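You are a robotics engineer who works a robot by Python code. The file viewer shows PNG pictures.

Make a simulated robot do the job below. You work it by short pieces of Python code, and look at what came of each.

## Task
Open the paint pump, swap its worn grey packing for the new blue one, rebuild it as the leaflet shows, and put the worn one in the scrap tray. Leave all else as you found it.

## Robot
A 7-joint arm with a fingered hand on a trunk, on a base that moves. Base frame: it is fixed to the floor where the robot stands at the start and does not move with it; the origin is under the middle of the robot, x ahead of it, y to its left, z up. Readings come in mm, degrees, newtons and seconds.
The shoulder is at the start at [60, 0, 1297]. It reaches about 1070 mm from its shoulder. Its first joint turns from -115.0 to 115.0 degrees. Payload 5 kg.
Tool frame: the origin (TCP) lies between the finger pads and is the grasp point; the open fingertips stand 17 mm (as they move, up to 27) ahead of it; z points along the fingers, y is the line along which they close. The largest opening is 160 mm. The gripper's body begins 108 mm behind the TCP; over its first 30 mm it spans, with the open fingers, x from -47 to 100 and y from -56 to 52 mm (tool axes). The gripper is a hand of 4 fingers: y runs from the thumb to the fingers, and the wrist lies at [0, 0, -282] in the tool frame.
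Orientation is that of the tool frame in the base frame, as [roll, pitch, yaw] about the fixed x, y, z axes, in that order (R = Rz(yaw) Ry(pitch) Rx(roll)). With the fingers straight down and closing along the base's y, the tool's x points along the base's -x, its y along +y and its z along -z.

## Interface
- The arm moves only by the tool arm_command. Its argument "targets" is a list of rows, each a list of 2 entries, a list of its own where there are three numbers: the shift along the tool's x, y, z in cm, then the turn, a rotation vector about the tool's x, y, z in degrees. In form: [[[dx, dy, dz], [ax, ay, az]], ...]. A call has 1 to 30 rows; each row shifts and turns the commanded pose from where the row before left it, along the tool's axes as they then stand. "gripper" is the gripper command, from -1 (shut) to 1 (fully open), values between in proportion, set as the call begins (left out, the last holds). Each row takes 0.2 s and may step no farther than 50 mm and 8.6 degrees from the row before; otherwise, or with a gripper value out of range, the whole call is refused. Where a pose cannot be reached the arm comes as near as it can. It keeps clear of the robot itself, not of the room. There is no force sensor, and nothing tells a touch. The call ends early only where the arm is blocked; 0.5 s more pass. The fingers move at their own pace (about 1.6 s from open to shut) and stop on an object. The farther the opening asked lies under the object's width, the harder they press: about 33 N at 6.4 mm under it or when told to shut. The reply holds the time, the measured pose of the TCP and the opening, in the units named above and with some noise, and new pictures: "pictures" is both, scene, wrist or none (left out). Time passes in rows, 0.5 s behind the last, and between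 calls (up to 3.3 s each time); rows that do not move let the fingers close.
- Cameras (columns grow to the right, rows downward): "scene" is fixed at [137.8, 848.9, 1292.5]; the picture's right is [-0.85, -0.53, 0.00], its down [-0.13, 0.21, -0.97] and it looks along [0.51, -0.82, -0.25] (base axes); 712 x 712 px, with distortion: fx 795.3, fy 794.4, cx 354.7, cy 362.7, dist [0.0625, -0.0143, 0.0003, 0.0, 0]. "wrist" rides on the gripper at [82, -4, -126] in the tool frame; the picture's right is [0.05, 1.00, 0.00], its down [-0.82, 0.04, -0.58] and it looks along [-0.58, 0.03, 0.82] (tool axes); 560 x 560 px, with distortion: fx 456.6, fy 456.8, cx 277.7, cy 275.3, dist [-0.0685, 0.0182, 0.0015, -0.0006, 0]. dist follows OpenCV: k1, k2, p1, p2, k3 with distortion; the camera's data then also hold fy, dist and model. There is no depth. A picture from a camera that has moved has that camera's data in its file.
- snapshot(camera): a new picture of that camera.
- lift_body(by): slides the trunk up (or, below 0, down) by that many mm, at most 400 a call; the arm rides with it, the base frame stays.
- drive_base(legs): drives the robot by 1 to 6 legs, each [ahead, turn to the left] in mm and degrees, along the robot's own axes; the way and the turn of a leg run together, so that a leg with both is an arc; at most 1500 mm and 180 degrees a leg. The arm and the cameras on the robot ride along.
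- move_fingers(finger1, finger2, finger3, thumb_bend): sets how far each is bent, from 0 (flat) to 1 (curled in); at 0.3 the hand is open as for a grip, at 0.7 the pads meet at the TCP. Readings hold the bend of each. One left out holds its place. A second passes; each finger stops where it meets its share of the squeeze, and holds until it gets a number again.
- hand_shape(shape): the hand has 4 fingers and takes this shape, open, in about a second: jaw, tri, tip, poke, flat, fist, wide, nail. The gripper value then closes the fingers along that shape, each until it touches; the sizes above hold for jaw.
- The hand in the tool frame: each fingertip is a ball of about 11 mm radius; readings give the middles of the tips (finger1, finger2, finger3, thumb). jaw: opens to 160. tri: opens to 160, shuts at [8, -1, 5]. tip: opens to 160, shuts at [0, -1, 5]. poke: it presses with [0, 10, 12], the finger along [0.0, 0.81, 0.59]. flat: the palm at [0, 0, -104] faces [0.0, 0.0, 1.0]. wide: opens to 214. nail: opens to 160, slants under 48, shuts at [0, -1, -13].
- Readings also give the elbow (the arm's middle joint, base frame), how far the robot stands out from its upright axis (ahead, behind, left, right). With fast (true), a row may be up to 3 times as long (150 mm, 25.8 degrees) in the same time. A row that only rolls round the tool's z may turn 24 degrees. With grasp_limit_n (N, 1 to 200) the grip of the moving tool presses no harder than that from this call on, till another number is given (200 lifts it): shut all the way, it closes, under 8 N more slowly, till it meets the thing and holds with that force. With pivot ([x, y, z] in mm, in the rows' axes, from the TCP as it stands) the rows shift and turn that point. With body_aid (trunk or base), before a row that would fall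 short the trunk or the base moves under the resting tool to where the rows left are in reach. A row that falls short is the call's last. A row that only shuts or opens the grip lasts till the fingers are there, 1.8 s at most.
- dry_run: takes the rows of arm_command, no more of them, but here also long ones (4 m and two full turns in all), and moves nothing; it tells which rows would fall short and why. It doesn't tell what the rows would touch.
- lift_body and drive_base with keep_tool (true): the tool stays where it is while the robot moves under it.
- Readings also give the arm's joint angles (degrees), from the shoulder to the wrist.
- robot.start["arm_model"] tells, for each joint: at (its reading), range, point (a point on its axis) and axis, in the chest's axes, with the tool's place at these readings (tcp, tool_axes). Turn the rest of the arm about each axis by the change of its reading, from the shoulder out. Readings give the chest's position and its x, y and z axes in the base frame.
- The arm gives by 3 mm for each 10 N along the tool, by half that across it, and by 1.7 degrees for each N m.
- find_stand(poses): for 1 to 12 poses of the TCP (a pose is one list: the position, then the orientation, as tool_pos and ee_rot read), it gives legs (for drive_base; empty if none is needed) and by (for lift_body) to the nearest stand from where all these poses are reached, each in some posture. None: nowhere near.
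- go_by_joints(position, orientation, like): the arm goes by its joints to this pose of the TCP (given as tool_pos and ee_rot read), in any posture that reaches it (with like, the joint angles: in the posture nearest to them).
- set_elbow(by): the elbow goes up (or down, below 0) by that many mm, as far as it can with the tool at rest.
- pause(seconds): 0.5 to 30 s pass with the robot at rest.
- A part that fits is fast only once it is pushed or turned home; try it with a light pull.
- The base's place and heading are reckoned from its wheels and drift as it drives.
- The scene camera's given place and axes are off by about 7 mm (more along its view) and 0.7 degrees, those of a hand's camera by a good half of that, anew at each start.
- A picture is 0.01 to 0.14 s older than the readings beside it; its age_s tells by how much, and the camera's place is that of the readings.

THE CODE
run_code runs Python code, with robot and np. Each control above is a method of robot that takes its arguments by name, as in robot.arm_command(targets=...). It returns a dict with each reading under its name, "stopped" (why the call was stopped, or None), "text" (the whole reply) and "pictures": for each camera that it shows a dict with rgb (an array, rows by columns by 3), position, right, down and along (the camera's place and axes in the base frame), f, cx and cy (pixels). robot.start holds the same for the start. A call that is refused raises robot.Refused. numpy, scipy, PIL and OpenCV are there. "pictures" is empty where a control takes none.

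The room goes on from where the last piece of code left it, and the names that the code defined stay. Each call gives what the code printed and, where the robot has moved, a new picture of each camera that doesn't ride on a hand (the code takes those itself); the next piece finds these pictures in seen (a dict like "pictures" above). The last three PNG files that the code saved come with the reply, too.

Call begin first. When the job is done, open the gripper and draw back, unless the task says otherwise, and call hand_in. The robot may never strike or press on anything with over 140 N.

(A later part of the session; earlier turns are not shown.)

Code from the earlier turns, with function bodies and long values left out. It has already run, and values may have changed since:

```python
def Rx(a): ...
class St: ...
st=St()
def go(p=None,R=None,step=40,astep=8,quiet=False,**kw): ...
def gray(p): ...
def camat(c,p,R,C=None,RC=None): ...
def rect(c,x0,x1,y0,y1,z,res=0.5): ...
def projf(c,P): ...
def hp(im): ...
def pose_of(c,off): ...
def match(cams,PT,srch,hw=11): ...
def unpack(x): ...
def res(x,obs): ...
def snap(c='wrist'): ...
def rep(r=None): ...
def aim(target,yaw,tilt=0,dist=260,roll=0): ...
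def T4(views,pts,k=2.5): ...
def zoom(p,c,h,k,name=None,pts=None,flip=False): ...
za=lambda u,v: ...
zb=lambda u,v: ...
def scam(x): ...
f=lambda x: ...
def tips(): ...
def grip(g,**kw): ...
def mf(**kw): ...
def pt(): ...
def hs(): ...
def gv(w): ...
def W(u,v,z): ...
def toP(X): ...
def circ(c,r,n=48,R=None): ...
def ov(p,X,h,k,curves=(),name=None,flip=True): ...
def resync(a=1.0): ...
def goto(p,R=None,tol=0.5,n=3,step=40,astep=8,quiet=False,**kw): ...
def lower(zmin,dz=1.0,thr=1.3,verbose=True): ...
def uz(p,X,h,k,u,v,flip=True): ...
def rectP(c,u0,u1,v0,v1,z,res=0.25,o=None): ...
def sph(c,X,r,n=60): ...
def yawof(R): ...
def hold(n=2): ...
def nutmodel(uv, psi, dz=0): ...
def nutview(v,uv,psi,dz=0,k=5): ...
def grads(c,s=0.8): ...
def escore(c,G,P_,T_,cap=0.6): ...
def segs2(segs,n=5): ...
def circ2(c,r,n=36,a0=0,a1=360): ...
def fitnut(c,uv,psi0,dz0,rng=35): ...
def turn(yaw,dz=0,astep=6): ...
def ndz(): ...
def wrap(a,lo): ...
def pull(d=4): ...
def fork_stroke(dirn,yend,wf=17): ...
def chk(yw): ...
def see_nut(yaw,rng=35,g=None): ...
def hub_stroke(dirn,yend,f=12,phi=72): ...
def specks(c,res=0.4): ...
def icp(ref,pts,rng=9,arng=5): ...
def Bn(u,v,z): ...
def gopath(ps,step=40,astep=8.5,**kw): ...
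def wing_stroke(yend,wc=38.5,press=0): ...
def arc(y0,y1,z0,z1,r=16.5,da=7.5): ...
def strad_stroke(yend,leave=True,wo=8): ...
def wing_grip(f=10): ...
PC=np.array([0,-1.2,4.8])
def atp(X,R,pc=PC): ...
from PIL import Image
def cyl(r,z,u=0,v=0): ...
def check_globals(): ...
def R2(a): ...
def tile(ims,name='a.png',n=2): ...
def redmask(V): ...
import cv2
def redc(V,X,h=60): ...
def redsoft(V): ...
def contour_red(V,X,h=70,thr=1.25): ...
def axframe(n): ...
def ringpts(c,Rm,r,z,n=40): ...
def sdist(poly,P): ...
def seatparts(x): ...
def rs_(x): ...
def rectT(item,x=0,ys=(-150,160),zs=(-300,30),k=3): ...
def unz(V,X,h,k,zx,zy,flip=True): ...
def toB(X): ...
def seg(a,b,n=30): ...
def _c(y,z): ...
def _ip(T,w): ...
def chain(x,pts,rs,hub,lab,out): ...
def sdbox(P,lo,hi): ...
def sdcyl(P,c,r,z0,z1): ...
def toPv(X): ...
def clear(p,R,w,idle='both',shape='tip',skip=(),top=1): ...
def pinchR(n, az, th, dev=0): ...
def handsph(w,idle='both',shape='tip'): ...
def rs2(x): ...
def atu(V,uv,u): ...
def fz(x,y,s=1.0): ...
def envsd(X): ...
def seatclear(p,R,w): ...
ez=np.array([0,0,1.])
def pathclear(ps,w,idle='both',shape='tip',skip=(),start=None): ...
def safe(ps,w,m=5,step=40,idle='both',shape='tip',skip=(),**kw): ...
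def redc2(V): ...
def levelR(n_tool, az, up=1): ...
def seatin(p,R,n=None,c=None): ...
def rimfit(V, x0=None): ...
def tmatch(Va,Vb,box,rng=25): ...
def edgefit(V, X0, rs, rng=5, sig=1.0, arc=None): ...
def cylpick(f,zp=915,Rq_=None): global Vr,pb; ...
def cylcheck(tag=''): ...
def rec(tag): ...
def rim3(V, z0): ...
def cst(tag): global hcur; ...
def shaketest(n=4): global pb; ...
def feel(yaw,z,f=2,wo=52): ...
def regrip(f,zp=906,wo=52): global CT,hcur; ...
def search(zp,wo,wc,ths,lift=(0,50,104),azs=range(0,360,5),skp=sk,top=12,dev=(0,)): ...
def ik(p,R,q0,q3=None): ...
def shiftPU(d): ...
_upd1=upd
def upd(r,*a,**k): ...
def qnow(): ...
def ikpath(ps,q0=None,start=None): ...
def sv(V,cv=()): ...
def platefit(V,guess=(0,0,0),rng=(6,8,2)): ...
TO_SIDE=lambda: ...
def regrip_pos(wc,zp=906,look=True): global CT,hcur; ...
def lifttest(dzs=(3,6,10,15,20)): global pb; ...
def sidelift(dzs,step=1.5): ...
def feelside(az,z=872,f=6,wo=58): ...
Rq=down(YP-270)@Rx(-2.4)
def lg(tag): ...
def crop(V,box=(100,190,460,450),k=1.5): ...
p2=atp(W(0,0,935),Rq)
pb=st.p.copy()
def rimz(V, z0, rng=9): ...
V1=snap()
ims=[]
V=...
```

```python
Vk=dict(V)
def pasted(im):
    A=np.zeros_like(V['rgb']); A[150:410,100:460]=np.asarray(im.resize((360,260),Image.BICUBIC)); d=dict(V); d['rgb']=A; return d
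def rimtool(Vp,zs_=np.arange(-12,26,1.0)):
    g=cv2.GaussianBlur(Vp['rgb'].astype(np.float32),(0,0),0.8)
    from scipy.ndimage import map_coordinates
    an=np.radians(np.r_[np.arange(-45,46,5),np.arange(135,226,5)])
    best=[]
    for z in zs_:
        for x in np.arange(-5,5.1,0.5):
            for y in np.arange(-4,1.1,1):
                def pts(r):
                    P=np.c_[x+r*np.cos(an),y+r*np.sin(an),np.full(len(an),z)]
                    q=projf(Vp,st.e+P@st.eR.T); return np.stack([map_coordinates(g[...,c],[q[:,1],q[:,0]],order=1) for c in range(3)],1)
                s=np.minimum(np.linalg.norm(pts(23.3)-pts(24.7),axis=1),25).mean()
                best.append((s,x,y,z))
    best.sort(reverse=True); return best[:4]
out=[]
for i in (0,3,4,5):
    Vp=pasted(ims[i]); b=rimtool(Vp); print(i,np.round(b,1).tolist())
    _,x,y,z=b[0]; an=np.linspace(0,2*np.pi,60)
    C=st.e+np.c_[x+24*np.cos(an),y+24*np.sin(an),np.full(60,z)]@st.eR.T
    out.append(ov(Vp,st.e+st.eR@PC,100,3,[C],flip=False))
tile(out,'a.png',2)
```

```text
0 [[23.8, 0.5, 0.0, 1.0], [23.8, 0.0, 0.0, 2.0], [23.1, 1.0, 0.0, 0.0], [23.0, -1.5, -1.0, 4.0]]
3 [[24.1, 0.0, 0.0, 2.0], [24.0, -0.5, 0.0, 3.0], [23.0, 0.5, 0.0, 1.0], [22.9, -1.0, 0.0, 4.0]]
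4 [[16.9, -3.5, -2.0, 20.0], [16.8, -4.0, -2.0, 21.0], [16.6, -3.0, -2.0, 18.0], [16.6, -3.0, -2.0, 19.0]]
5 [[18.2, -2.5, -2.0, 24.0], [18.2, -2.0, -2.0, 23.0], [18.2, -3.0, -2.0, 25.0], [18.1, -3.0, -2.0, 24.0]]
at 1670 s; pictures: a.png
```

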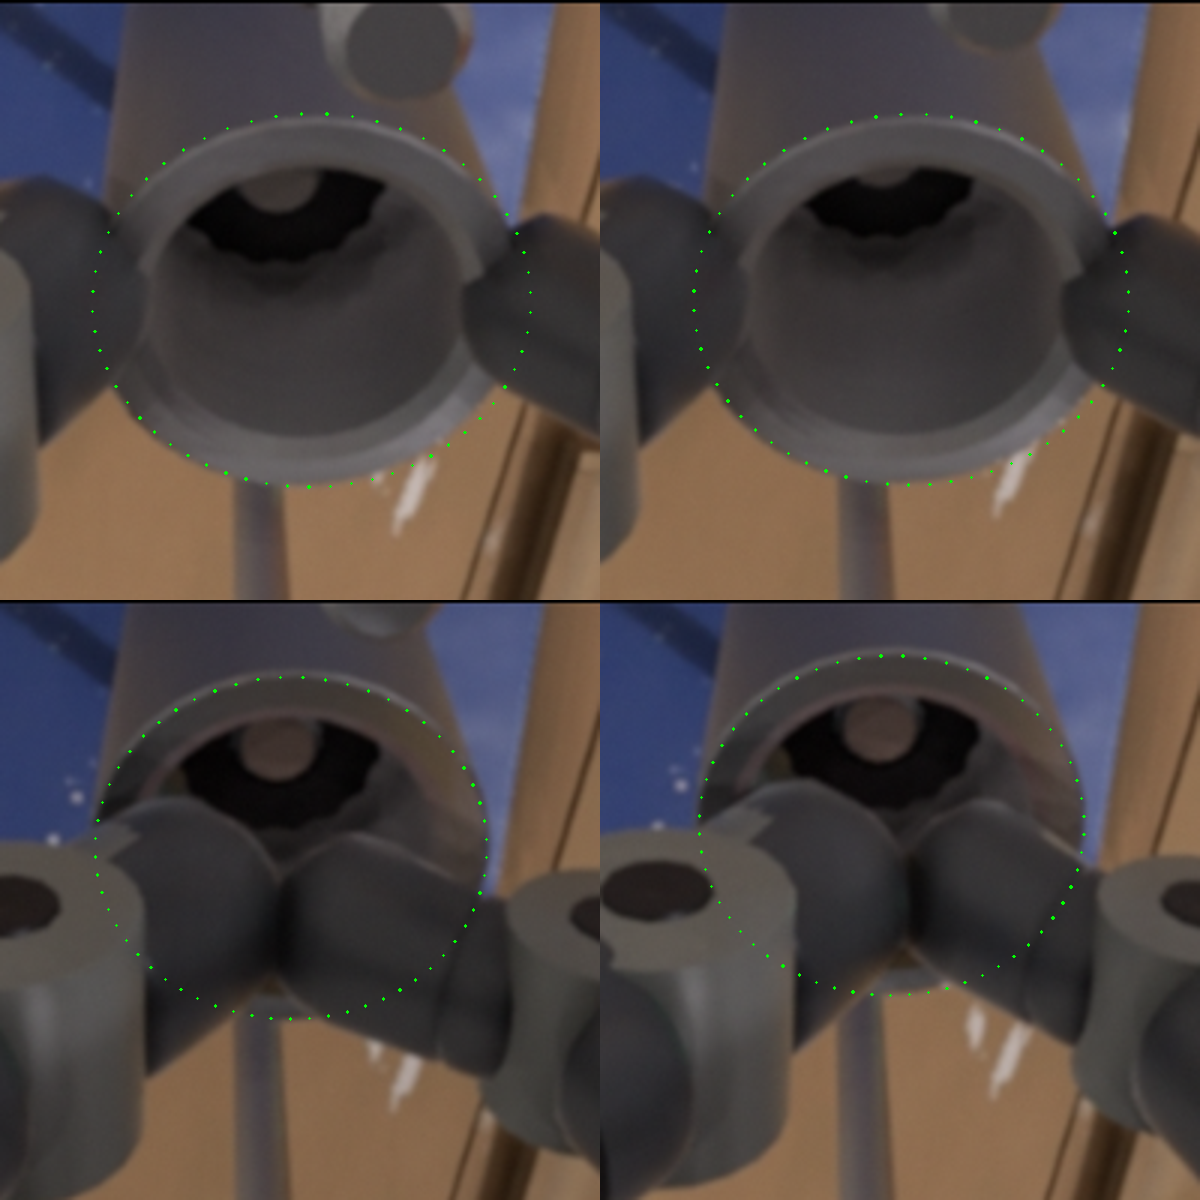

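```python
grip(gv(58)); hold(2)
def slide(f,z0=944,z1=924,dz=2,up=False):
    goto(atp(W(0,0,z0+3),Rq),Rq,quiet=True); go(atp(W(0,0,z0),Rq),Rq,quiet=True)
    if f: grip(-1,grasp_limit_n=f)
    p0=st.p.copy(); o=[]
    for d in np.arange(dz,z0-z1+.1,dz):
        go(p0-ez*d,Rq,quiet=True); T=np.array(st.last['fingertips']); E=st.R.T@(st.e-st.p)
        o.append((d,E[2],E[1],E[0],T[1,1]-T[3,1]-22,(T[1,1]+T[3,1]+2)/2,st.last['width']))
        if E[2]<-8: break
    o=np.array(o); print('force',f); 
    for k,nm in enumerate(['d','ez','ey','ex','gap','ctr','w']): print('  %4s'%nm,np.round(o[:,k],1).tolist())
    if f: grip(gv(58)); hold(1)
for f in (0,6,15,200): slide(f)
```

```text
force 0
     d [2.0, 4.0, 6.0, 8.0, 10.0, 12.0, 14.0, 16.0, 18.0, 20.0]
    ez [0.3, 0.3, 0.5, 1.2, 0.3, 0.6, 1.0, 0.7, -0.1, 0.3]
    ey [0.3, 0.1, 1.3, 0.9, 1.4, 0.7, 0.1, 0.5, 1.2, 0.7]
    ex [-0.5, 0.1, -0.0, -0.4, -1.4, -1.2, -1.2, -0.8, -0.5, -0.2]
   gap [58.2, 58.2, 58.2, 58.2, 58.2, 58.2, 58.2, 58.2, 58.2, 58.2]
   ctr [-0.3, -0.3, -0.3, -0.3, -0.3, -0.3, -0.3, -0.3, -0.3, -0.3]
     w [57.0, 57.0, 57.0, 57.0, 57.0, 57.0, 57.0, 57.0, 57.0, 57.0]
force 6
     d [2.0, 4.0, 6.0, 8.0, 10.0, 12.0, 14.0, 16.0, 18.0, 20.0]
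    ez [-0.2, -1.9, -3.2, -3.5, -2.6, -2.6, -3.3, -2.8, -3.3, -2.5]
    ey [-0.5, -0.3, -0.7, -0.7, -0.5, -0.8, -0.3, -0.0, -1.1, -0.5]
    ex [-0.7, -0.2, -0.4, -0.0, 0.0, -0.5, 0.0, 0.4, -0.5, 0.1]
   gap [42.7, 42.7, 42.7, 42.7, 42.7, 42.7, 42.7, 42.7, 42.7, 42.7]
   ctr [-1.4, -1.4, -1.4, -1.4, -1.4, -1.4, -1.4, -1.4, -1.4, -1.4]
     w [42.0, 42.1, 42.3, 42.3, 42.3, 42.3, 42.3, 42.3, 42.3, 42.3]
force 15
     d [2.0, 4.0, 6.0, 8.0, 10.0, 12.0, 14.0, 16.0, 18.0, 20.0]
    ez [-1.0, -2.5, -4.5, -6.1, -6.9, -7.3, -7.8, -4.1, -5.5, -7.1]
    ey [-0.5, -0.5, -0.7, -1.7, -1.6, -2.1, -1.8, -1.3, -1.7, -1.7]
    ex [0.1, 0.0, 0.4, 0.3, 0.7, 1.0, 1.0, -0.1, -0.2, 0.3]
   gap [42.1, 42.1, 42.1, 40.2, 41.3, 42.2, 42.2, 41.6, 41.6, 41.6]
   ctr [-1.6, -1.6, -1.6, -0.6, -0.8, -0.4, -0.4, -0.7, -0.7, -0.7]
     w [41.6, 41.6, 41.9, 42.5, 43.4, 43.4, 44.0, 43.3, 43.4, 43.6]
trunk z 1180.4 -> 1178.3
trunk z 1178.4 -> 1179.8
force 200
     d [2.0, 4.0, 6.0, 8.0, 10.0]
    ez [-1.2, -3.2, -5.6, -7.7, -9.8]
    ey [-0.3, 0.2, 0.1, -0.3, 0.1]
    ex [0.1, 0.5, 0.7, 1.0, 0.4]
   gap [35.3, 35.3, 35.3, 36.4, 34.9]
   ctr [-0.5, -0.5, -0.5, 0.0, -0.8]
     w [38.3, 38.3, 38.3, 38.7, 38.7]
at 1710 s; pictures: scene
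```

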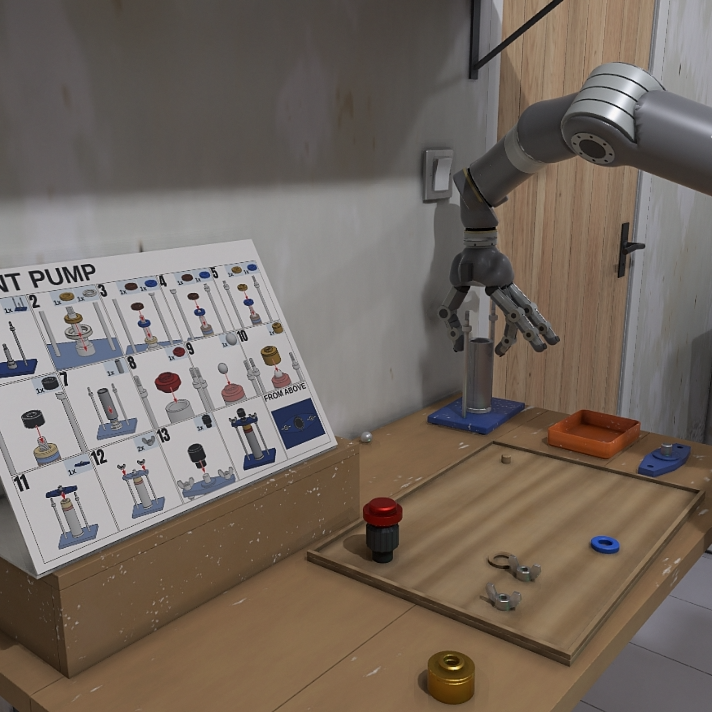

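```python
goto(atp(W(0,0,935),Rq),Rq); 
for f in (6,200,6,10,20,25,6):
    grip(-1,grasp_limit_n=f); lg('f%d'%f)
    p0=st.p.copy(); go(p0-ez*1.5,Rq,quiet=True); lg('   dn'); go(p0,Rq,quiet=True); lg('   up')
    grip(gv(56))
```

```text
goto [ 684.49 -478.5   939.85] e [ 0.31 -0.57  1.06] rot [-0.03 -0.11  0.25] q [-17.7, 64.4, -57.8, 72.1, 27.0, 86.3, 110.6] w 57.5
f6       t 1713.9 w 41.9 gap 44.0 e-p(tool) [ 0.6 -0.1 -0.2] ez 940.0 f2 [ 0.1 31.1  6.3] th [ -0.4 -34.9   4.3]
   dn    t 1714.4 w 41.9 gap 44.0 e-p(tool) [ 0.6  0.5 -1.5] ez 939.9 f2 [ 0.1 31.1  6.3] th [ -0.4 -34.9   4.3]
   up    t 1715.1 w 42.0 gap 44.0 e-p(tool) [ 0.3 -0.1 -0.5] ez 940.4 f2 [ 0.1 31.1  6.3] th [ -0.4 -34.9   4.3]
f200     t 1718.6 w 39.7 gap 39.8 e-p(tool) [ 0.2 -0.5 -0.6] ez 940.4 f2 [ 0.  30.2  6.1] th [ -1.2 -31.6   4.4]
   dn    t 1719.6 w 38.2 gap 35.9 e-p(tool) [ 0.7 -0.5 -1.7] ez 940.0 f2 [ 1.  27.   6.3] th [ -0.9 -30.9   3.2]
   up    t 1720.3 w 38.2 gap 35.9 e-p(tool) [ 0.2 -0.3  0.2] ez 939.7 f2 [ 1.  27.   6.3] th [ -0.9 -30.9   3.2]
f6       t 1722.9 w 42.3 gap 44.3 e-p(tool) [ 0.8 -0.  -0.6] ez 940.4 f2 [ 0.7 31.9  6.3] th [  1.2 -34.4   4.7]
   dn    t 1723.6 w 42.0 gap 44.2 e-p(tool) [ 0.7 -0.3 -1.9] ez 940.3 f2 [ 0.7 31.9  6.3] th [ -0.8 -34.3   3.8]
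   up    t 1724.3 w 42.0 gap 44.8 e-p(tool) [ 0.6 -0.3 -1.2] ez 941.0 f2 [ 0.7 31.9  6.3] th [  0.  -34.9   4.1]
f10      t 1727.1 w 42.0 gap 43.5 e-p(tool) [ 0.4 -0.6 -0.7] ez 940.5 f2 [ 0.2 31.3  6.3] th [  0.3 -34.2   3.9]
   dn    t 1727.8 w 42.0 gap 43.5 e-p(tool) [ 0.3 -0.6 -2.2] ez 940.5 f2 [ 0.2 31.3  6.3] th [  0.3 -34.2   3.9]
   up    t 1728.3 w 42.0 gap 43.5 e-p(tool) [ 0.  -0.1 -1. ] ez 940.9 f2 [ 0.2 31.3  6.3] th [  0.3 -34.2   3.9]
f20      t 1731.3 w 41.9 gap 42.0 e-p(tool) [-0.  -0.1 -1.1] ez 940.9 f2 [-0.3 30.3  6.7] th [  0.3 -33.7   3.9]
   dn    t 1731.7 w 42.1 gap 41.6 e-p(tool) [-0.  -0.7 -2.2] ez 940.5 f2 [-0.3 30.3  6.7] th [  0.2 -33.3   4. ]
   up    t 1732.3 w 42.1 gap 41.6 e-p(tool) [ 0.6 -0.  -0.8] ez 940.6 f2 [-0.3 30.3  6.7] th [  0.2 -33.3   4. ]
f25      t 1735.3 w 40.9 gap 41.2 e-p(tool) [ 0.2  0.  -0. ] ez 939.9 f2 [ 0.1 30.   6.2] th [ -0.1 -33.2   3.7]
   dn    t 1735.9 w 41.2 gap 41.2 e-p(tool) [ 0.4  0.3 -1.3] ez 939.7 f2 [ 0.1 30.   6.2] th [ -0.1 -33.2   3.7]
   up    t 1736.3 w 41.2 gap 41.2 e-p(tool) [ 1.   0.  -0.8] ez 940.7 f2 [ 0.1 30.   6.2] th [ -0.1 -33.2   3.7]
f6       t 1739.2 w 42.7 gap 42.1 e-p(tool) [ 1.   0.1 -1.2] ez 941.0 f2 [ 0.2 29.7  6.3] th [ -0.1 -34.4   3.7]
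   dn    t 1739.9 w 42.7 gap 42.1 e-p(tool) [ 0.8 -0.4 -3. ] ez 941.3 f2 [ 0.2 29.7  6.3] th [ -0.1 -34.4   3.7]
   up    t 1740.3 w 42.7 gap 42.1 e-p(tool) [ 0.8 -0.5 -1.5] ez 941.4 f2 [ 0.2 29.7  6.3] th [ -0.1 -34.4   3.7]
at 1742 s; pictures: scene
```

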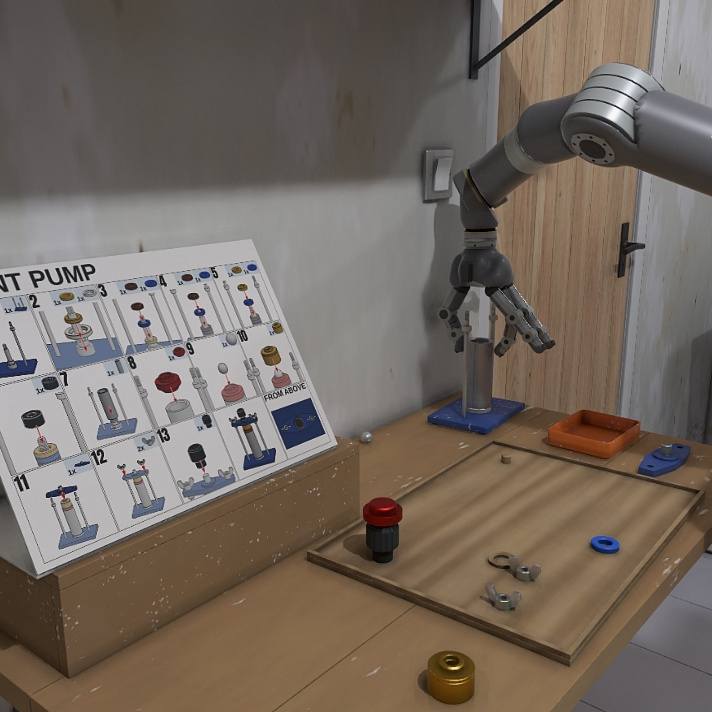

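```python
from scipy.ndimage import map_coordinates
def gap(): T=np.array(st.last['fingertips']); return T[1,1]-T[3,1]-22
def rimt(V,z0,rz=5,x0=0,rx=3,y0=-1.5,ry=2):
    g=cv2.GaussianBlur(V['rgb'].astype(np.float32),(0,0),0.8)
    an=np.radians(np.r_[np.arange(-75,20,5),np.arange(100,261,5)])
    X,Y,Z=np.meshgrid(x0+np.arange(-rx,rx+.01,.5),y0+np.arange(-ry,ry+.01,.5),z0+np.arange(-rz,rz+.01,.5),indexing='ij')
    C=np.c_[X.ravel(),Y.ravel(),Z.ravel()]
    Rl=st.eR.T   # world-level circle expressed in tool axes
    def pts(r):
        ring=np.c_[r*np.cos(an),r*np.sin(an),0*an]@Rx(2.4).T
        P=(C[:,None,:]+ring[None]).reshape(-1,3)
        q=projf(V,st.e+P@st.eR.T)
        return np.stack([map_coordinates(g[...,c],[q[:,1],q[:,0]],order=1) for c in range(3)],1).reshape(len(C),len(an),3)
    s=np.minimum(np.linalg.norm(pts(23.4)-pts(24.6),axis=2),25).mean(1)
    i=s.argmax(); return C[i],round(float(s[i]),1)
goto(atp(W(0,0,934),Rq),Rq); pb=st.p.copy(); ims=[]
grip(-1,grasp_limit_n=6); lg('pinch'); V=snap(); c0,s=rimt(V,-11); print('   rim',c0,s); ims.append(crop(V,(100,150,460,410)))
for dz in (3,6,10,14,18):
    go(pb+ez*dz,Rq,step=2,quiet=True); V=snap(); lg('dz%d'%dz); c,s=rimt(V,c0[2]+3,8); print('   rim',c,s); ims.append(crop(V,(100,150,460,410)))
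    if gap()<39.5: break
tile(ims,'a.png',2)
```

```text
goto [ 684.49 -478.5   938.85] e [ 0.14 -0.34  0.15] rot [-0.02 -0.04  0.23] q [-17.6, 64.6, -57.6, 72.0, 27.0, 86.2, 110.8] w 55.9
pinch    t 1744.0 w 41.8 gap 43.8 e-p(tool) [ 0.  -0.8 -1. ] ez 939.8 f2 [-0.4 31.6  6.5] th [  0.3 -34.2   4.7]
   rim [  0.5   0.  -11.5] 24.2
dz3      t 1744.9 w 41.5 gap 43.8 e-p(tool) [ 0.4 -0.6 -0. ] ez 941.9 f2 [-0.4 31.6  6.5] th [  0.3 -34.2   4.7]
   rim [  0.5   0.  -11.5] 24.9
dz6      t 1745.8 w 39.7 gap 41.2 e-p(tool) [ 1.  -0.7 -0.7] ez 945.5 f2 [ 0.2 29.9  5.4] th [  0.2 -33.3   4.5]
   rim [ 0.   0.5 -8. ] 24.3
dz10     t 1746.4 w 39.7 gap 41.2 e-p(tool) [-0.6 -0.5 -1.2] ez 950.0 f2 [ 0.2 29.9  5.4] th [  0.2 -33.3   4.5]
   rim [ 0.   0.5 -8. ] 24.7
dz14     t 1747.1 w 38.6 gap 38.5 e-p(tool) [-0.3 -0.  -0.9] ez 953.7 f2 [ 0.1 28.6  5.9] th [  0.2 -31.9   4.2]
   rim [ 2.5  0.  -0.5] 18.7
at 1747 s; pictures: scene, a.png
```

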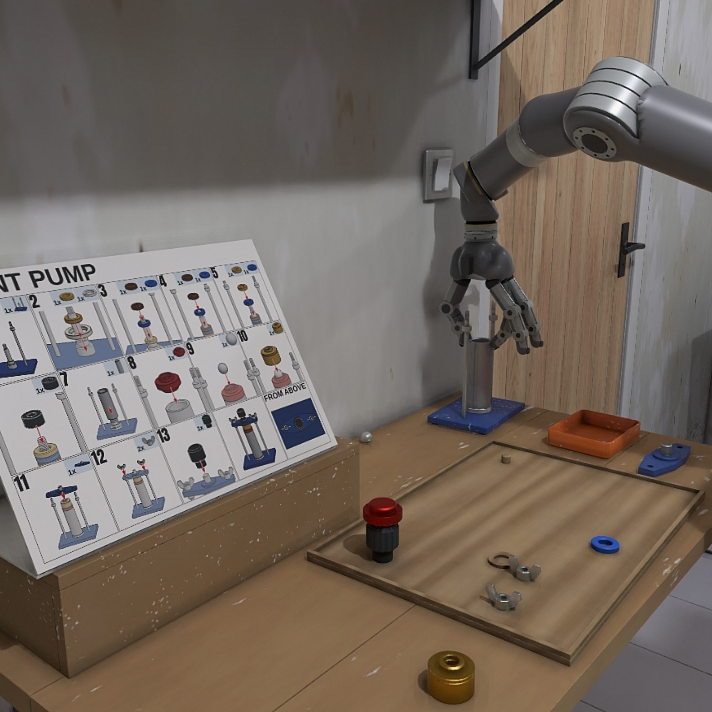

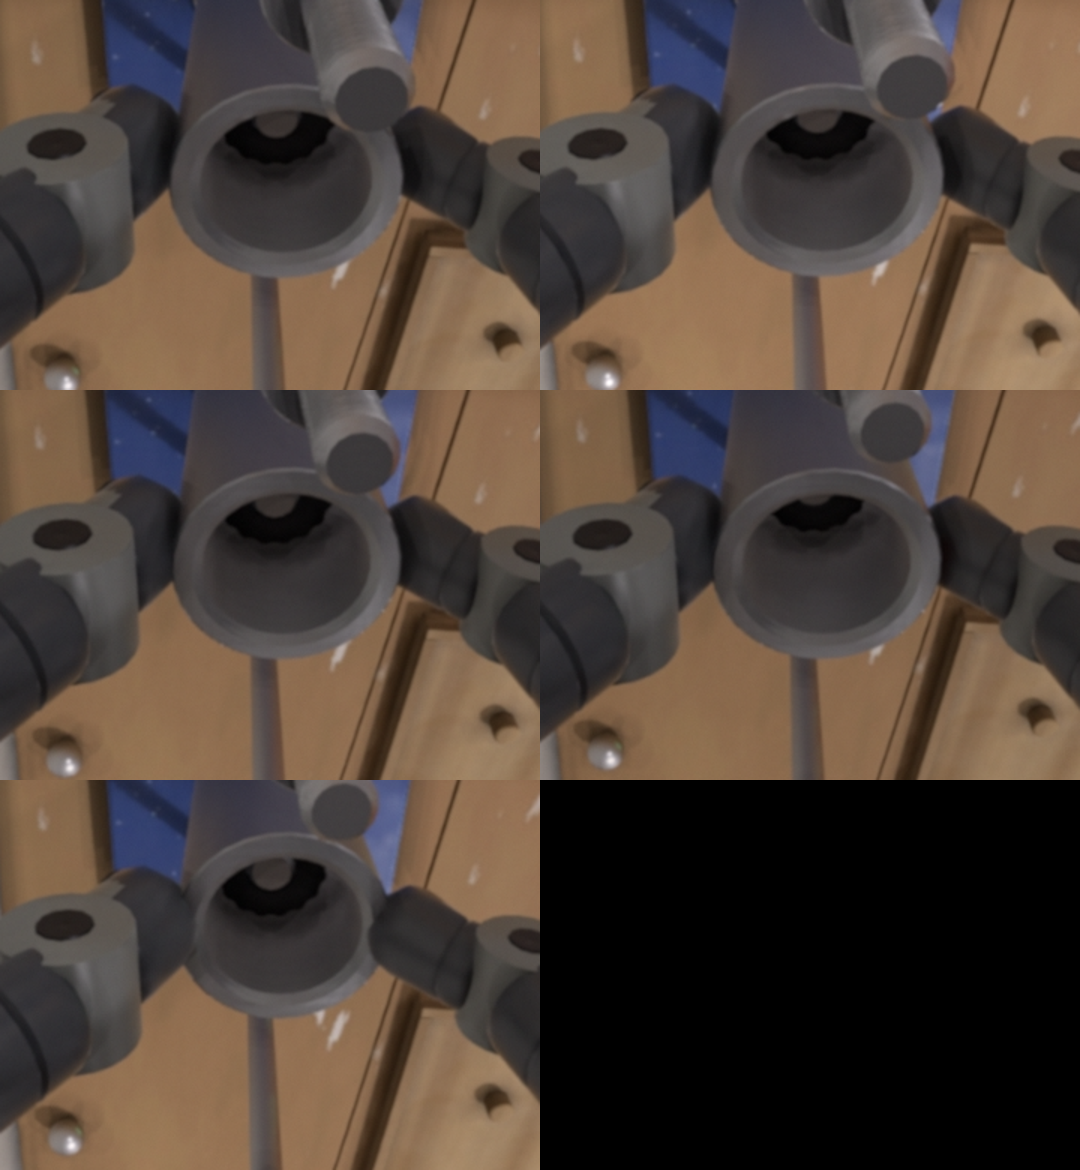

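```python
def pinch_at(z,f,off=(0,0),wo=55):
    grip(gv(wo)); p=atp(W(off[0],off[1],z),Rq); goto(p,Rq,quiet=True,n=2); grip(-1,grasp_limit_n=f); return st.p.copy()
BX=(215,300,345,352)
def slipmm(V0,V):
    dx,dy,s=tmatch(V0,V,BX,rng=30); return round(-dy/1.85,1),round(dx/3.2,1),s
for nm,ax in (('+y',Rq[:,1]),('-y',-Rq[:,1]),('+x',Rq[:,0]),('-x',-Rq[:,0])):
    pb=pinch_at(928,6); V0=snap(); o=[]
    def rec(t):
        V=snap(); E=st.R.T@(st.e-pb); o.append('%s:(%.1f,%.1f,%.1f) g%.1f s%.1f'%(t,E[0],E[1],-E[2],gap(),slipmm(V0,V)[0]))
    rec('p'); g0=gap()
    go(pb+ez*4,Rq,step=2,quiet=True); rec('up')
    for d in (1,2,3,4,5):
        if gap()<g0-2.2: break
        go(pb+ez*4+ax*d,Rq,quiet=True); rec(str(d))
    print(nm,' | '.join(o))
    go(pb,Rq,quiet=True)
grip(gv(55))
```

```text
+y p:(0.0,-0.2,0.0) g43.7 s-0.0 | up:(-0.3,-0.3,2.4) g43.7 s0.5 | 1:(-0.1,1.4,3.4) g38.4 s4.2
-y p:(0.7,-0.5,0.3) g43.3 s-0.0 | up:(-0.2,-0.1,3.6) g40.1 s1.4
+x p:(0.6,-0.6,0.5) g43.4 s-0.0 | up:(0.9,0.1,3.4) g38.8 s2.8
-x p:(0.3,0.5,-1.0) g44.2 s-0.0 | up:(0.1,1.3,4.5) g37.4 s5.2
at 1771 s; pictures: scene
```

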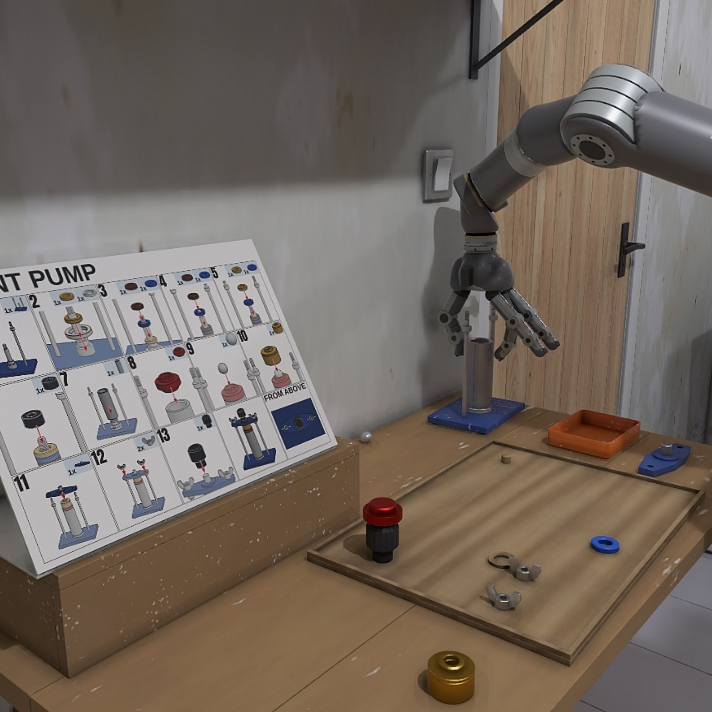

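```python
for nm,ax in (('+y',Rq[:,1]),('-y',-Rq[:,1]),('+x',Rq[:,0]),('-x',-Rq[:,0])):
    pb=pinch_at(935,10); V0=snap(); o=[]
    def rec(t):
        V=snap(); E=st.R.T@(st.e-pb); T=np.array(st.last['fingertips']); o.append('%s:(%.1f,%.1f,%.1f) g%.1f c%.1f'%(t,E[0],E[1],-E[2],gap(),(T[1,1]+T[3,1]+2)/2))
    rec('p'); g0=gap()
    go(pb-ez*2,Rq,step=2,quiet=True); rec('dn')
    for d in (1,2,3,4,5):
        if gap()<g0-3: break
        go(pb-ez*2+ax*d,Rq,quiet=True); rec(str(d))
    print(nm,' | '.join(o))
    go(pb,Rq,quiet=True)
grip(gv(55))
```

```text
+y p:(0.0,0.0,-0.7) g41.9 c-0.6 | dn:(0.1,-0.4,-0.6) g41.9 c-0.6 | 1:(1.6,1.1,-1.0) g35.3 c-2.3
-y p:(-0.3,0.1,-0.5) g43.0 c-0.6 | dn:(-1.1,0.8,-0.9) g39.2 c-1.6
+x p:(0.4,0.7,-0.9) g42.8 c-0.5 | dn:(0.6,0.3,-0.5) g41.7 c-1.0 | 1:(1.0,-0.2,-1.3) g38.7 c-0.7
-x p:(0.3,0.6,-0.6) g43.4 c-2.1 | dn:(0.4,-0.3,-0.5) g41.6 c-1.2 | 1:(-0.1,-0.4,-0.6) g41.6 c-1.2 | 2:(0.0,-0.4,-0.6) g41.6 c-1.2 | 3:(-1.7,-0.4,-1.2) g34.9 c-2.2
at 1795 s; pictures: scene
```

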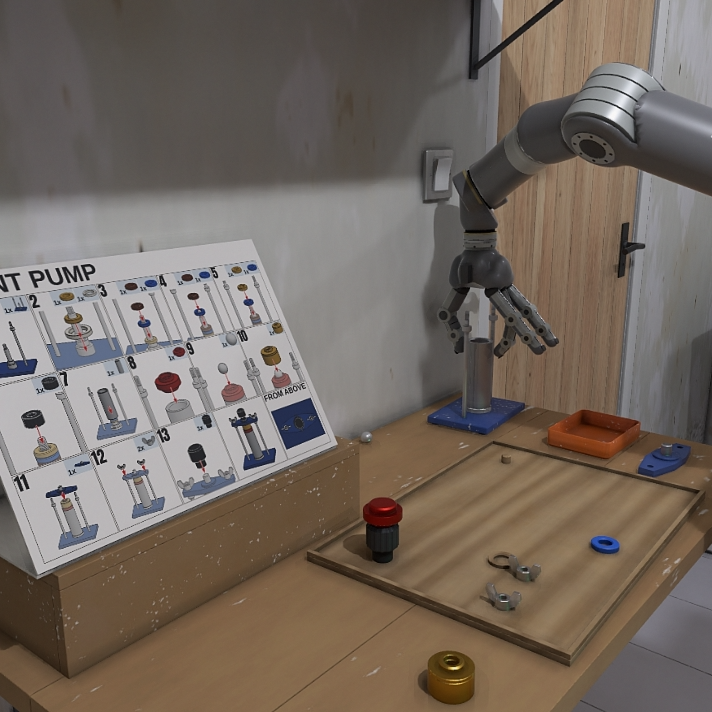

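```python
for trial in range(2):
    pb=pinch_at(940,6); lg('pinch')
    for d in (1.5,-1.5,2,0):
        go(pb+Rq[:,1]*d,Rq,quiet=True)
    lg('after')
    o=[]
    for d in np.arange(2,17,2):
        go(pb-ez*d,Rq,quiet=True); T=np.array(st.last['fingertips']); E=st.R.T@(st.e-st.p)
        o.append((d,E[2],E[1],E[0],gap(),(T[1,1]+T[3,1]+2)/2,st.last['width'],T[1,2],T[3,2]))
        if E[2]<-9: break
    o=np.array(o)
    for k,nm in enumerate(['d','ez','ey','ex','gap','ctr','w','f2z','thz']): print('  %4s'%nm,np.round(o[:,k],1).tolist())
    grip(gv(55))
```

```text
pinch    t 1797.1 w 43.1 gap 44.5 e-p(tool) [-0.3  0.1  0.7] ez 944.2 f2 [ 0.2 30.2  6.5] th [  0.4 -36.3   4.3]
after    t 1799.6 w 37.9 gap 37.6 e-p(tool) [-0.6  0.3 -1.2] ez 946.1 f2 [ 0.  27.8  4.7] th [  0.6 -31.8   4. ]
     d [2.0, 4.0, 6.0, 8.0, 10.0, 12.0, 14.0, 16.0]
    ez [-2.6, -3.2, -3.7, -3.5, -3.3, -2.2, -3.1, -2.2]
    ey [0.3, -0.0, -0.5, -0.5, -0.5, -0.3, -0.6, -0.0]
    ex [-0.4, 0.4, 0.3, 0.1, -0.0, 0.3, 0.2, 0.9]
   gap [37.6, 37.6, 37.6, 37.6, 37.6, 37.6, 37.6, 38.0]
   ctr [-1.0, -1.0, -1.0, -1.0, -1.0, -1.0, -1.0, -0.8]
     w [37.8, 37.8, 37.8, 37.8, 38.5, 38.5, 38.5, 38.5]
   f2z [4.7, 4.7, 4.7, 4.7, 4.7, 4.7, 4.7, 4.6]
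   thz [4.0, 4.0, 4.0, 4.0, 4.0, 4.0, 4.0, 4.0]
pinch    t 1809.3 w 42.6 gap 43.1 e-p(tool) [-0.1 -0.7 -1.2] ez 946.0 f2 [-0.2 30.9  5.7] th [ -0.3 -34.2   4.7]
after    t 1811.9 w 38.6 gap 37.3 e-p(tool) [-0.2 -0.1 -2.3] ez 947.1 f2 [ 0.  26.9  5.2] th [ -0.2 -32.4   4.2]
     d [2.0, 4.0, 6.0, 8.0, 10.0, 12.0, 14.0, 16.0]
    ez [-3.5, -3.6, -2.8, -2.0, -3.0, -2.3, -2.9, -3.3]
    ey [-0.1, 0.0, -0.3, -0.0, -0.4, -0.7, -0.2, -0.2]
    ex [-0.1, 0.0, -0.5, 0.3, -0.5, -0.4, -0.1, -0.9]
   gap [37.3, 37.3, 37.3, 37.3, 37.3, 38.5, 38.5, 38.5]
   ctr [-1.8, -1.8, -1.8, -1.8, -1.8, -1.1, -1.1, -1.1]
     w [39.1, 39.1, 39.3, 39.3, 39.3, 39.0, 39.0, 39.0]
   f2z [5.2, 5.2, 5.2, 5.2, 5.2, 4.9, 4.9, 4.9]
   thz [4.2, 4.2, 4.2, 4.2, 4.2, 4.2, 4.2, 4.2]
at 1817 s; pictures: scene
```

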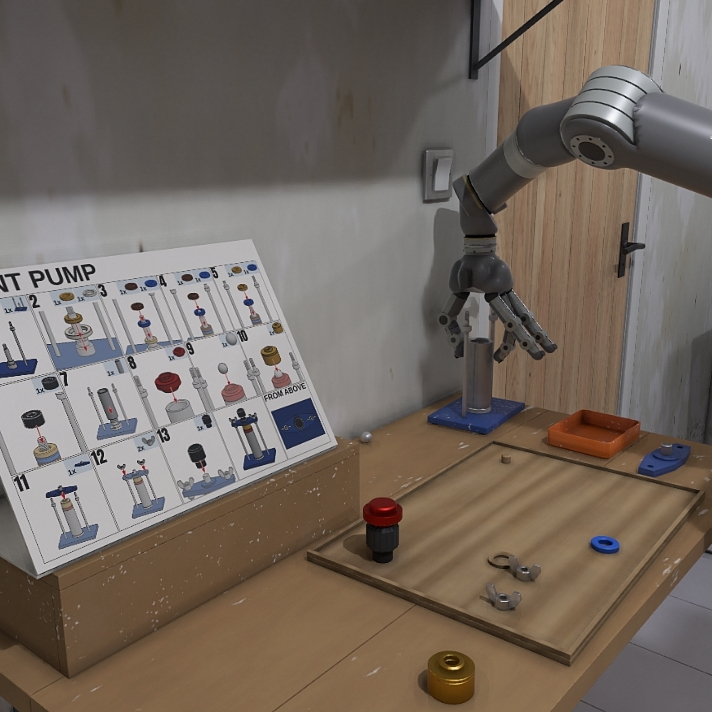

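```python
def sunk_trial(z,f,dzs=(3,6,9,12),reissue=True):
    pb=pinch_at(z,f); g0=gap()
    for d in (1.5,-1.5,2,0): go(pb+Rq[:,1]*d,Rq,quiet=True)
    g1=gap()
    if reissue: grip(-1,grasp_limit_n=f); hold(2)
    V0=snap(); z0=st.e[2]; o=['g %.1f>%.1f>%.1f'%(g0,g1,gap())]
    for dz in dzs:
        go(pb+ez*dz,Rq,step=3,quiet=True); V=snap(); E=st.R.T@(st.e-st.p); T=np.array(st.last['fingertips'])
        o.append('up%.1f (%.1f,%.1f,%.1f) g%.1f c%.1f s%.1f'%(st.e[2]-z0,E[0],E[1],E[2],gap(),(T[1,1]+T[3,1]+2)/2,slipmm(V0,V)[0]))
    print(z,f,' | '.join(o))
    s=slipmm(V0,V)[0]
    go(pb+ez*max(0,s-0.5),Rq,step=3,quiet=True); grip(gv(55))
for z,f in ((925,6),(925,12),(925,200),(925,4)): sunk_trial(z,f)
```

```text
925 6 g 43.1>41.0>41.0 | up1.0 (-0.9,-0.6,0.4) g40.6 c-1.4 s0.6 | up4.1 (-0.4,-1.2,0.4) g40.6 c-1.4 s0.6 | up7.3 (-0.5,-0.3,0.2) g40.6 c-1.4 s0.5 | up11.6 (-0.1,-0.5,-1.1) g40.6 c-1.4 s0.5
925 12 g 41.6>35.0>35.0 | up0.7 (0.7,1.1,1.5) g35.7 c-1.0 s0.6 | up4.1 (-0.4,-0.7,1.0) g35.7 c-1.0 s0.6 | up8.1 (1.0,0.1,0.0) g35.7 c-1.0 s1.6 | up10.7 (0.2,-0.1,0.4) g35.7 c-1.0 s1.9
trunk z 1180.6 -> 1179.2
925 200 g 40.9>33.6>33.6 | up-0.1 (-0.4,0.5,3.4) g33.6 c-0.7 s0.5 | up3.2 (-0.7,-0.4,3.1) g33.6 c-0.7 s0.5 | up8.3 (-0.5,-0.5,1.0) g33.6 c-0.7 s0.5 | up11.6 (0.1,-0.1,0.7) g33.6 c-0.7 s0.5
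925 4 g 44.5>44.5>44.5 | up2.6 (-0.9,-0.5,0.9) g44.5 c-2.6 s0.6 | up6.5 (-1.1,0.3,-0.0) g41.6 c-3.1 s7.0 | up9.9 (-1.0,-0.3,-0.5) g41.6 c-3.1 s8.8 | up12.9 (-0.6,-0.1,-0.5) g39.1 c-3.4 s14.5
at 1862 s; pictures: scene
```

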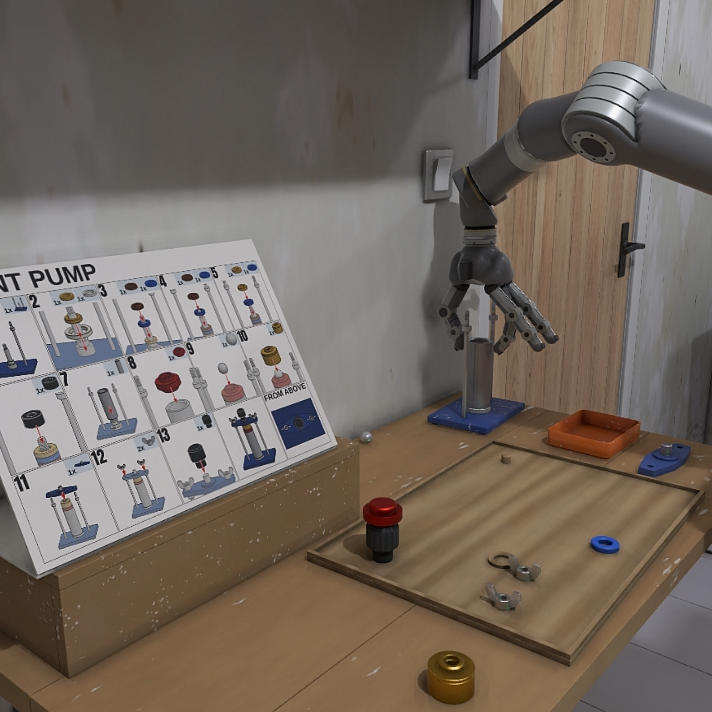

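```python
def sturdy(z,f):
    pb=pinch_at(z,f); g0=gap()
    for d in (1.5,-1.5,2,0): go(pb+Rq[:,1]*d,Rq,quiet=True)
    g1=gap(); grip(-1,grasp_limit_n=f); hold(2)
    V0=snap(); z0=st.e[2]; print(z,f,'g %.1f>%.1f>%.1f'%(g0,g1,gap()))
    def rec(t):
        V=snap(); E=st.R.T@(st.e-st.p); T=np.array(st.last['fingertips']); s=slipmm(V0,V)[0]
        print('   %-6s up%.1f (%.1f,%.1f,%.1f) g%.1f w%.1f c%.1f s%.1f'%(t,st.e[2]-z0,E[0],E[1],E[2],gap(),st.last['width'],(T[1,1]+T[3,1]+2)/2,s)); return s
    ph=pb+ez*13; go(ph,Rq,step=4,quiet=True); s=rec('lift')
    for t,pts in (('y2',[Rq[:,1]*2,-Rq[:,1]*2,0*ez]),('x2',[Rq[:,0]*2,-Rq[:,0]*2,0*ez]),('z5',[ez*5,-ez*5,ez*5,-ez*5,0*ez]),('y3',[Rq[:,1]*3,-Rq[:,1]*3,Rq[:,1]*3,0*ez]),('x3',[Rq[:,0]*3,-Rq[:,0]*3,Rq[:,0]*3,0*ez]),('z8',[ez*8,-ez*6,ez*8,-ez*6,0*ez])):
        if s>9: break
        for d in pts:
            if t[0]!='z': go(ph+d,Rq,quiet=True)
        if t[0]=='z': gopath([(ph+d,Rq) for d in pts])
        s=rec(t)
    go(pb+ez*max(0,s-0.5),Rq,step=3,quiet=True); grip(gv(55))
for z,f in ((925,20),(925,200),(925,10)): sturdy(z,f)
```

```text
925 20 g 41.1>37.4>38.0
   lift   up13.4 (1.0,-1.1,0.2) g35.6 w38.2 c-1.7 s0.9
   y2     up17.3 (1.5,-2.0,-3.6) g36.1 w37.2 c-0.7 s16.2
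925 200 g 36.2>34.0>34.0
   lift   up10.6 (-0.2,0.1,0.7) g34.0 w37.6 c-1.3 s0.4
   y2     up11.2 (-0.4,-0.1,0.1) g34.7 w35.7 c-1.0 s13.0
925 10 g 43.1>36.7>36.7
   lift   up11.7 (0.4,-0.7,0.6) g37.8 w36.9 c-0.7 s0.8
   y2     up13.5 (-0.3,-1.0,-1.2) g36.1 w37.2 c-0.6 s16.2
at 1898 s; pictures: scene
```

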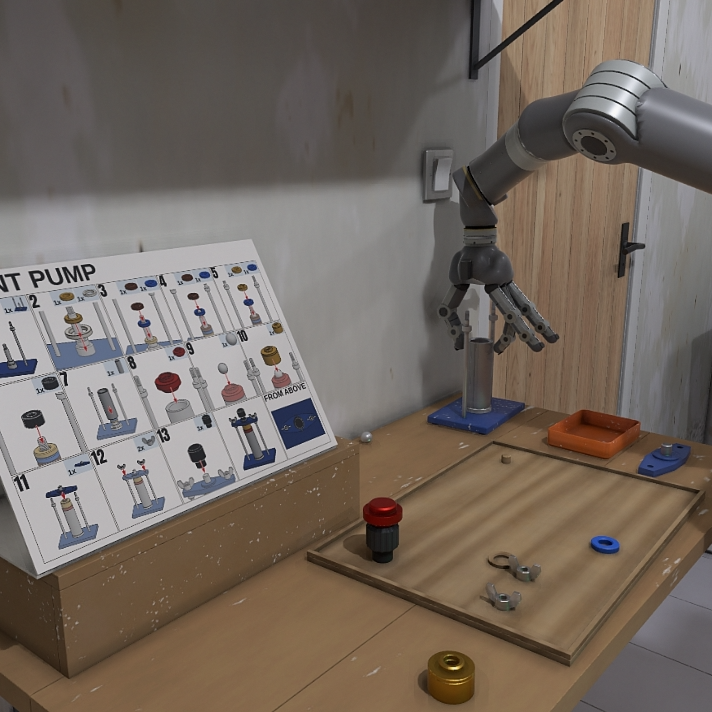

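```python
import dis
def lb(by):
    e0=st.e.copy(); t0=st.last['time']; cz=st.last['chest position'][2]
    r=robot.lift_body(by=float(by)); 
    return r,e0,t0,cz
goto(atp(W(0,0,925),Rq),Rq); 
print(st.p,st.e,st.last['chest position'],st.last['joint angles'])
r,e0,t0,cz=lb(20); print(r['text'])
r,e0,t0,cz=lb(-20); print(r['text'])
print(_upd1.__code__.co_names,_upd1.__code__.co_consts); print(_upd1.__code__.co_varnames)
```

```text
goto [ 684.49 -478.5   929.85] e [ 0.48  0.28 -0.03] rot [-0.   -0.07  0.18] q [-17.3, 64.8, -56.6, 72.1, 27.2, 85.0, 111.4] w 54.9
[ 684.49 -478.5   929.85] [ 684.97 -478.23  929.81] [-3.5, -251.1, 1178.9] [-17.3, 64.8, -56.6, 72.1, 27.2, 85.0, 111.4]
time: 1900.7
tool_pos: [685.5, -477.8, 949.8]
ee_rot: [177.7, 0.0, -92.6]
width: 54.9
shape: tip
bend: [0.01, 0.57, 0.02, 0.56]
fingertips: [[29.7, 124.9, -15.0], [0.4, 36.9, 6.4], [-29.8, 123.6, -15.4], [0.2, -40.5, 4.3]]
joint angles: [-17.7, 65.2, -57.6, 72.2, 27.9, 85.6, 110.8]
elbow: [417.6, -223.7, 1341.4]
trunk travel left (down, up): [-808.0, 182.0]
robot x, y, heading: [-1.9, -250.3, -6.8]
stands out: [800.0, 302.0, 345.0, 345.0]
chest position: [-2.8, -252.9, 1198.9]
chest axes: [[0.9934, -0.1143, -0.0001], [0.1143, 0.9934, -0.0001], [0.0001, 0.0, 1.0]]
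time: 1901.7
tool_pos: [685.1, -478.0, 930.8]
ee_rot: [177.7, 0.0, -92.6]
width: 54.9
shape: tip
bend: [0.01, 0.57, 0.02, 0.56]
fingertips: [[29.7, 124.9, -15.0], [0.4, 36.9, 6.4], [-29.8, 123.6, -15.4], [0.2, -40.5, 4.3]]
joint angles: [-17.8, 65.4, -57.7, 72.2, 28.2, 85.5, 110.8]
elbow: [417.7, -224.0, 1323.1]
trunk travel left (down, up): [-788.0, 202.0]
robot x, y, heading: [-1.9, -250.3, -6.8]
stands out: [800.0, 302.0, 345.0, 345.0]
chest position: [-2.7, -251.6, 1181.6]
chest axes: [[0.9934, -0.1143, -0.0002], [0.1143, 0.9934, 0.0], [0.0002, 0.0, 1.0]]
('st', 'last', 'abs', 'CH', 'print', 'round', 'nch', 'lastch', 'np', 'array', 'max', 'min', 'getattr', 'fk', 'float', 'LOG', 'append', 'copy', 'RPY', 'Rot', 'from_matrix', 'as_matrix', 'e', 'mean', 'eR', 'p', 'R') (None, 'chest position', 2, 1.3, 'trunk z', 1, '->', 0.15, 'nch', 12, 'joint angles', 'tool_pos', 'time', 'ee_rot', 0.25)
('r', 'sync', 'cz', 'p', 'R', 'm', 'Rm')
at 1902 s; pictures: scene
```

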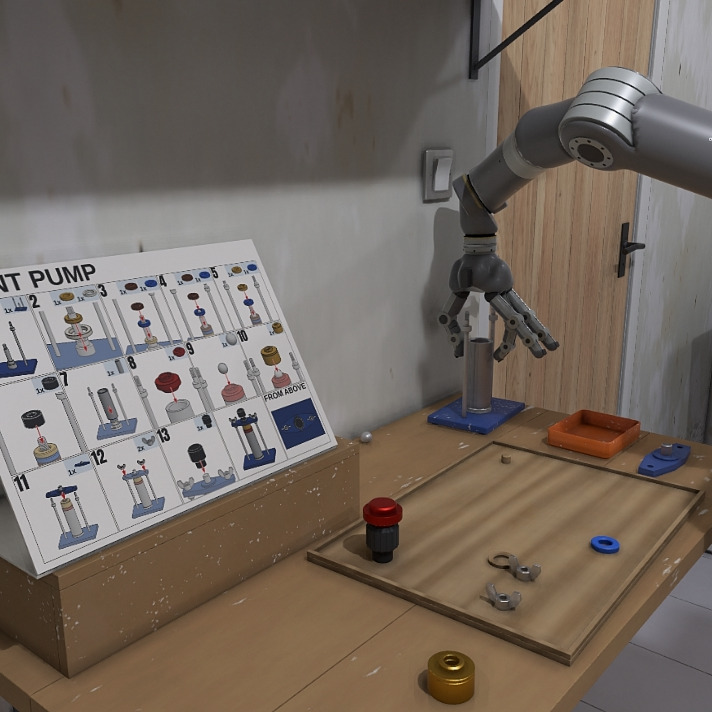

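```python
hold(1); resync(1.0)
def lbody(by):
    r=robot.lift_body(by=float(by)); st.p=st.p+ez*by; upd(r); return r
def rec(t,V0,box):
    V=snap(); E=st.R.T@(st.e-st.p); T=np.array(st.last['fingertips']); c,s=rimt(V,RZ[0]+4,7,x0=0,rx=2,y0=-0.5,ry=1.5)
    RZ[0]=c[2]
    print('   %-6s ez%.1f tp%s (%.1f,%.1f,%.1f) g%.1f c%.1f rim %s q%.0f -> lift %.1f'%(t,st.e[2],st.last['tool_pos'],E[0],E[1],E[2],gap(),(T[1,1]+T[3,1]+2)/2,c,s,st.e[2]-c[2]-950)); ims.append(crop(V,(100,170,460,480),1.2)); return c,s
pb=pinch_at(916,18); g0=gap()
for d in (1.5,-1.5,2,0): go(pb+Rq[:,1]*d,Rq,quiet=True)
g1=gap(); grip(-1,grasp_limit_n=18); hold(2); print(g0,g1,gap())
ims=[]; RZ=[-32.]; V0=snap(); c0,s=rec('start',V0,BX); tot=0
for by in (14,14,14):
    lbody(by); tot+=by; c,s=rec('+%d'%tot,V0,BX)
    if c[2]-c0[2]>8 or s<15: break
tile(ims,'a.png',2)
```

```text
trunk z 1179.1 -> 1181.6
42.099999999999994 34.2 34.2
   start  ez923.5 tp[684.4, -477.3, 923.3] (0.4,-0.5,-2.7) g34.2 c-1.4 rim [  1.    0.5 -28. ] q24 -> lift 1.5
trunk z 1181.6 -> 1191.2
   +14    ez933.8 tp[685.5, -478.3, 934.0] (0.5,-0.0,1.1) g34.7 c0.0 rim [  0.5   0.5 -27. ] q24 -> lift 10.8
trunk z 1191.2 -> 1207.1
   +28    ez947.5 tp[684.8, -479.3, 947.6] (0.2,-0.5,1.3) g34.7 c0.0 rim [  0.5   1.  -26.5] q24 -> lift 24.0
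trunk z 1207.1 -> 1221.0
   +42    ez962.2 tp[684.8, -477.9, 962.2] (-0.1,0.1,0.7) g36.0 c-0.6 rim [  2.    1.  -15.5] q15 -> lift 27.7
at 1910 s; pictures: scene, a.png
```

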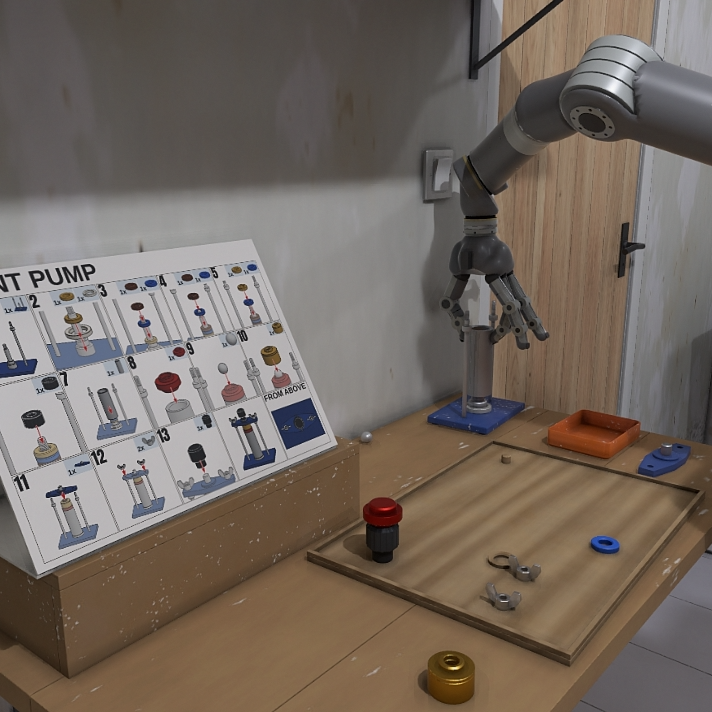

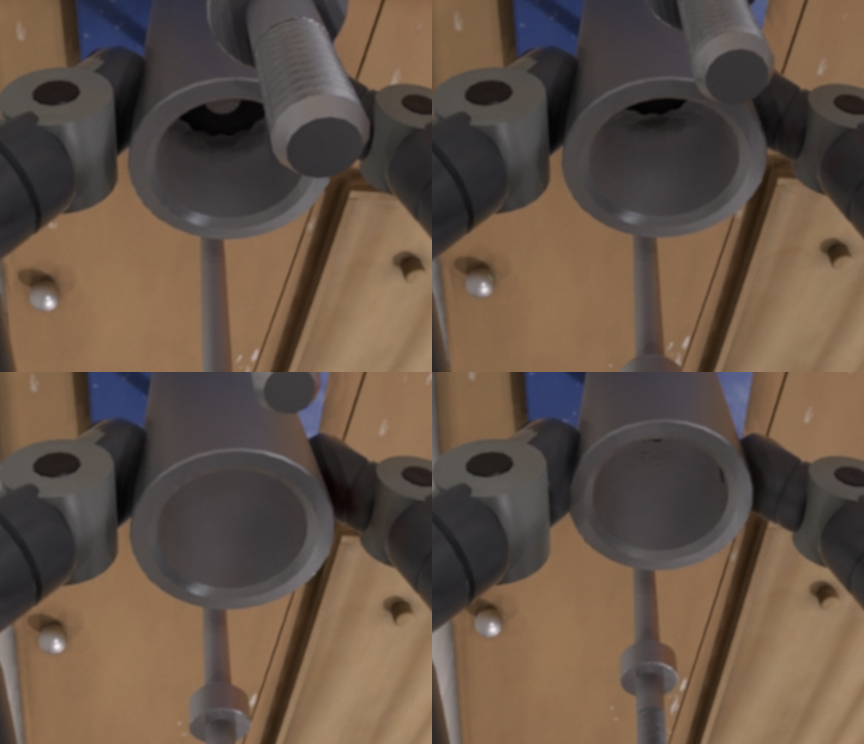

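```python
V=snap(); c,s=rimt(V,-8,8,rx=2,y0=-0.5,ry=1.5); L=st.e[2]-c[2]-950; print(c,s,L)
lbody(-(L-0.5)); V=snap(); c,s=rimt(V,c[2]+2,6,rx=2,y0=-0.5,ry=1.5); print(c,s,st.e[2]-c[2]-950,gap())
grip(gv(56)); rest=42-(L-0.5); lbody(-rest); print(st.last['chest position'],st.p,st.e)
print([k for k in V.keys()])
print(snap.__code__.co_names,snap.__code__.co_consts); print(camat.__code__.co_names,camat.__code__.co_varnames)
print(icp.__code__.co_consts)
```

```text
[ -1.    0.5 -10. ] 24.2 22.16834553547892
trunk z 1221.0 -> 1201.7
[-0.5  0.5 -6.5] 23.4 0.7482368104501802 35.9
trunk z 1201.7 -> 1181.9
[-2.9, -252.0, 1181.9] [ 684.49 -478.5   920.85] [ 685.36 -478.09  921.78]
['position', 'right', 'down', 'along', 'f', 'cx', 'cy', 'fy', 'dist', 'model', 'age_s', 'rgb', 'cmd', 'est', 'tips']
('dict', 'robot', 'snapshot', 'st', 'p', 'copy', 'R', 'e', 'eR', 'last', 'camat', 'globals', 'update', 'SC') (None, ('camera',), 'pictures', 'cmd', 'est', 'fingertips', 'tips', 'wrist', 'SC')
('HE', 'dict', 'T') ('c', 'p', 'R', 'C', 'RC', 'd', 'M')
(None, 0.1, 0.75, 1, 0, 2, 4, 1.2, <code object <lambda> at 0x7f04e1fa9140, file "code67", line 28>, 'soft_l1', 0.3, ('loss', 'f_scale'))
at 1913 s; pictures: scene
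```

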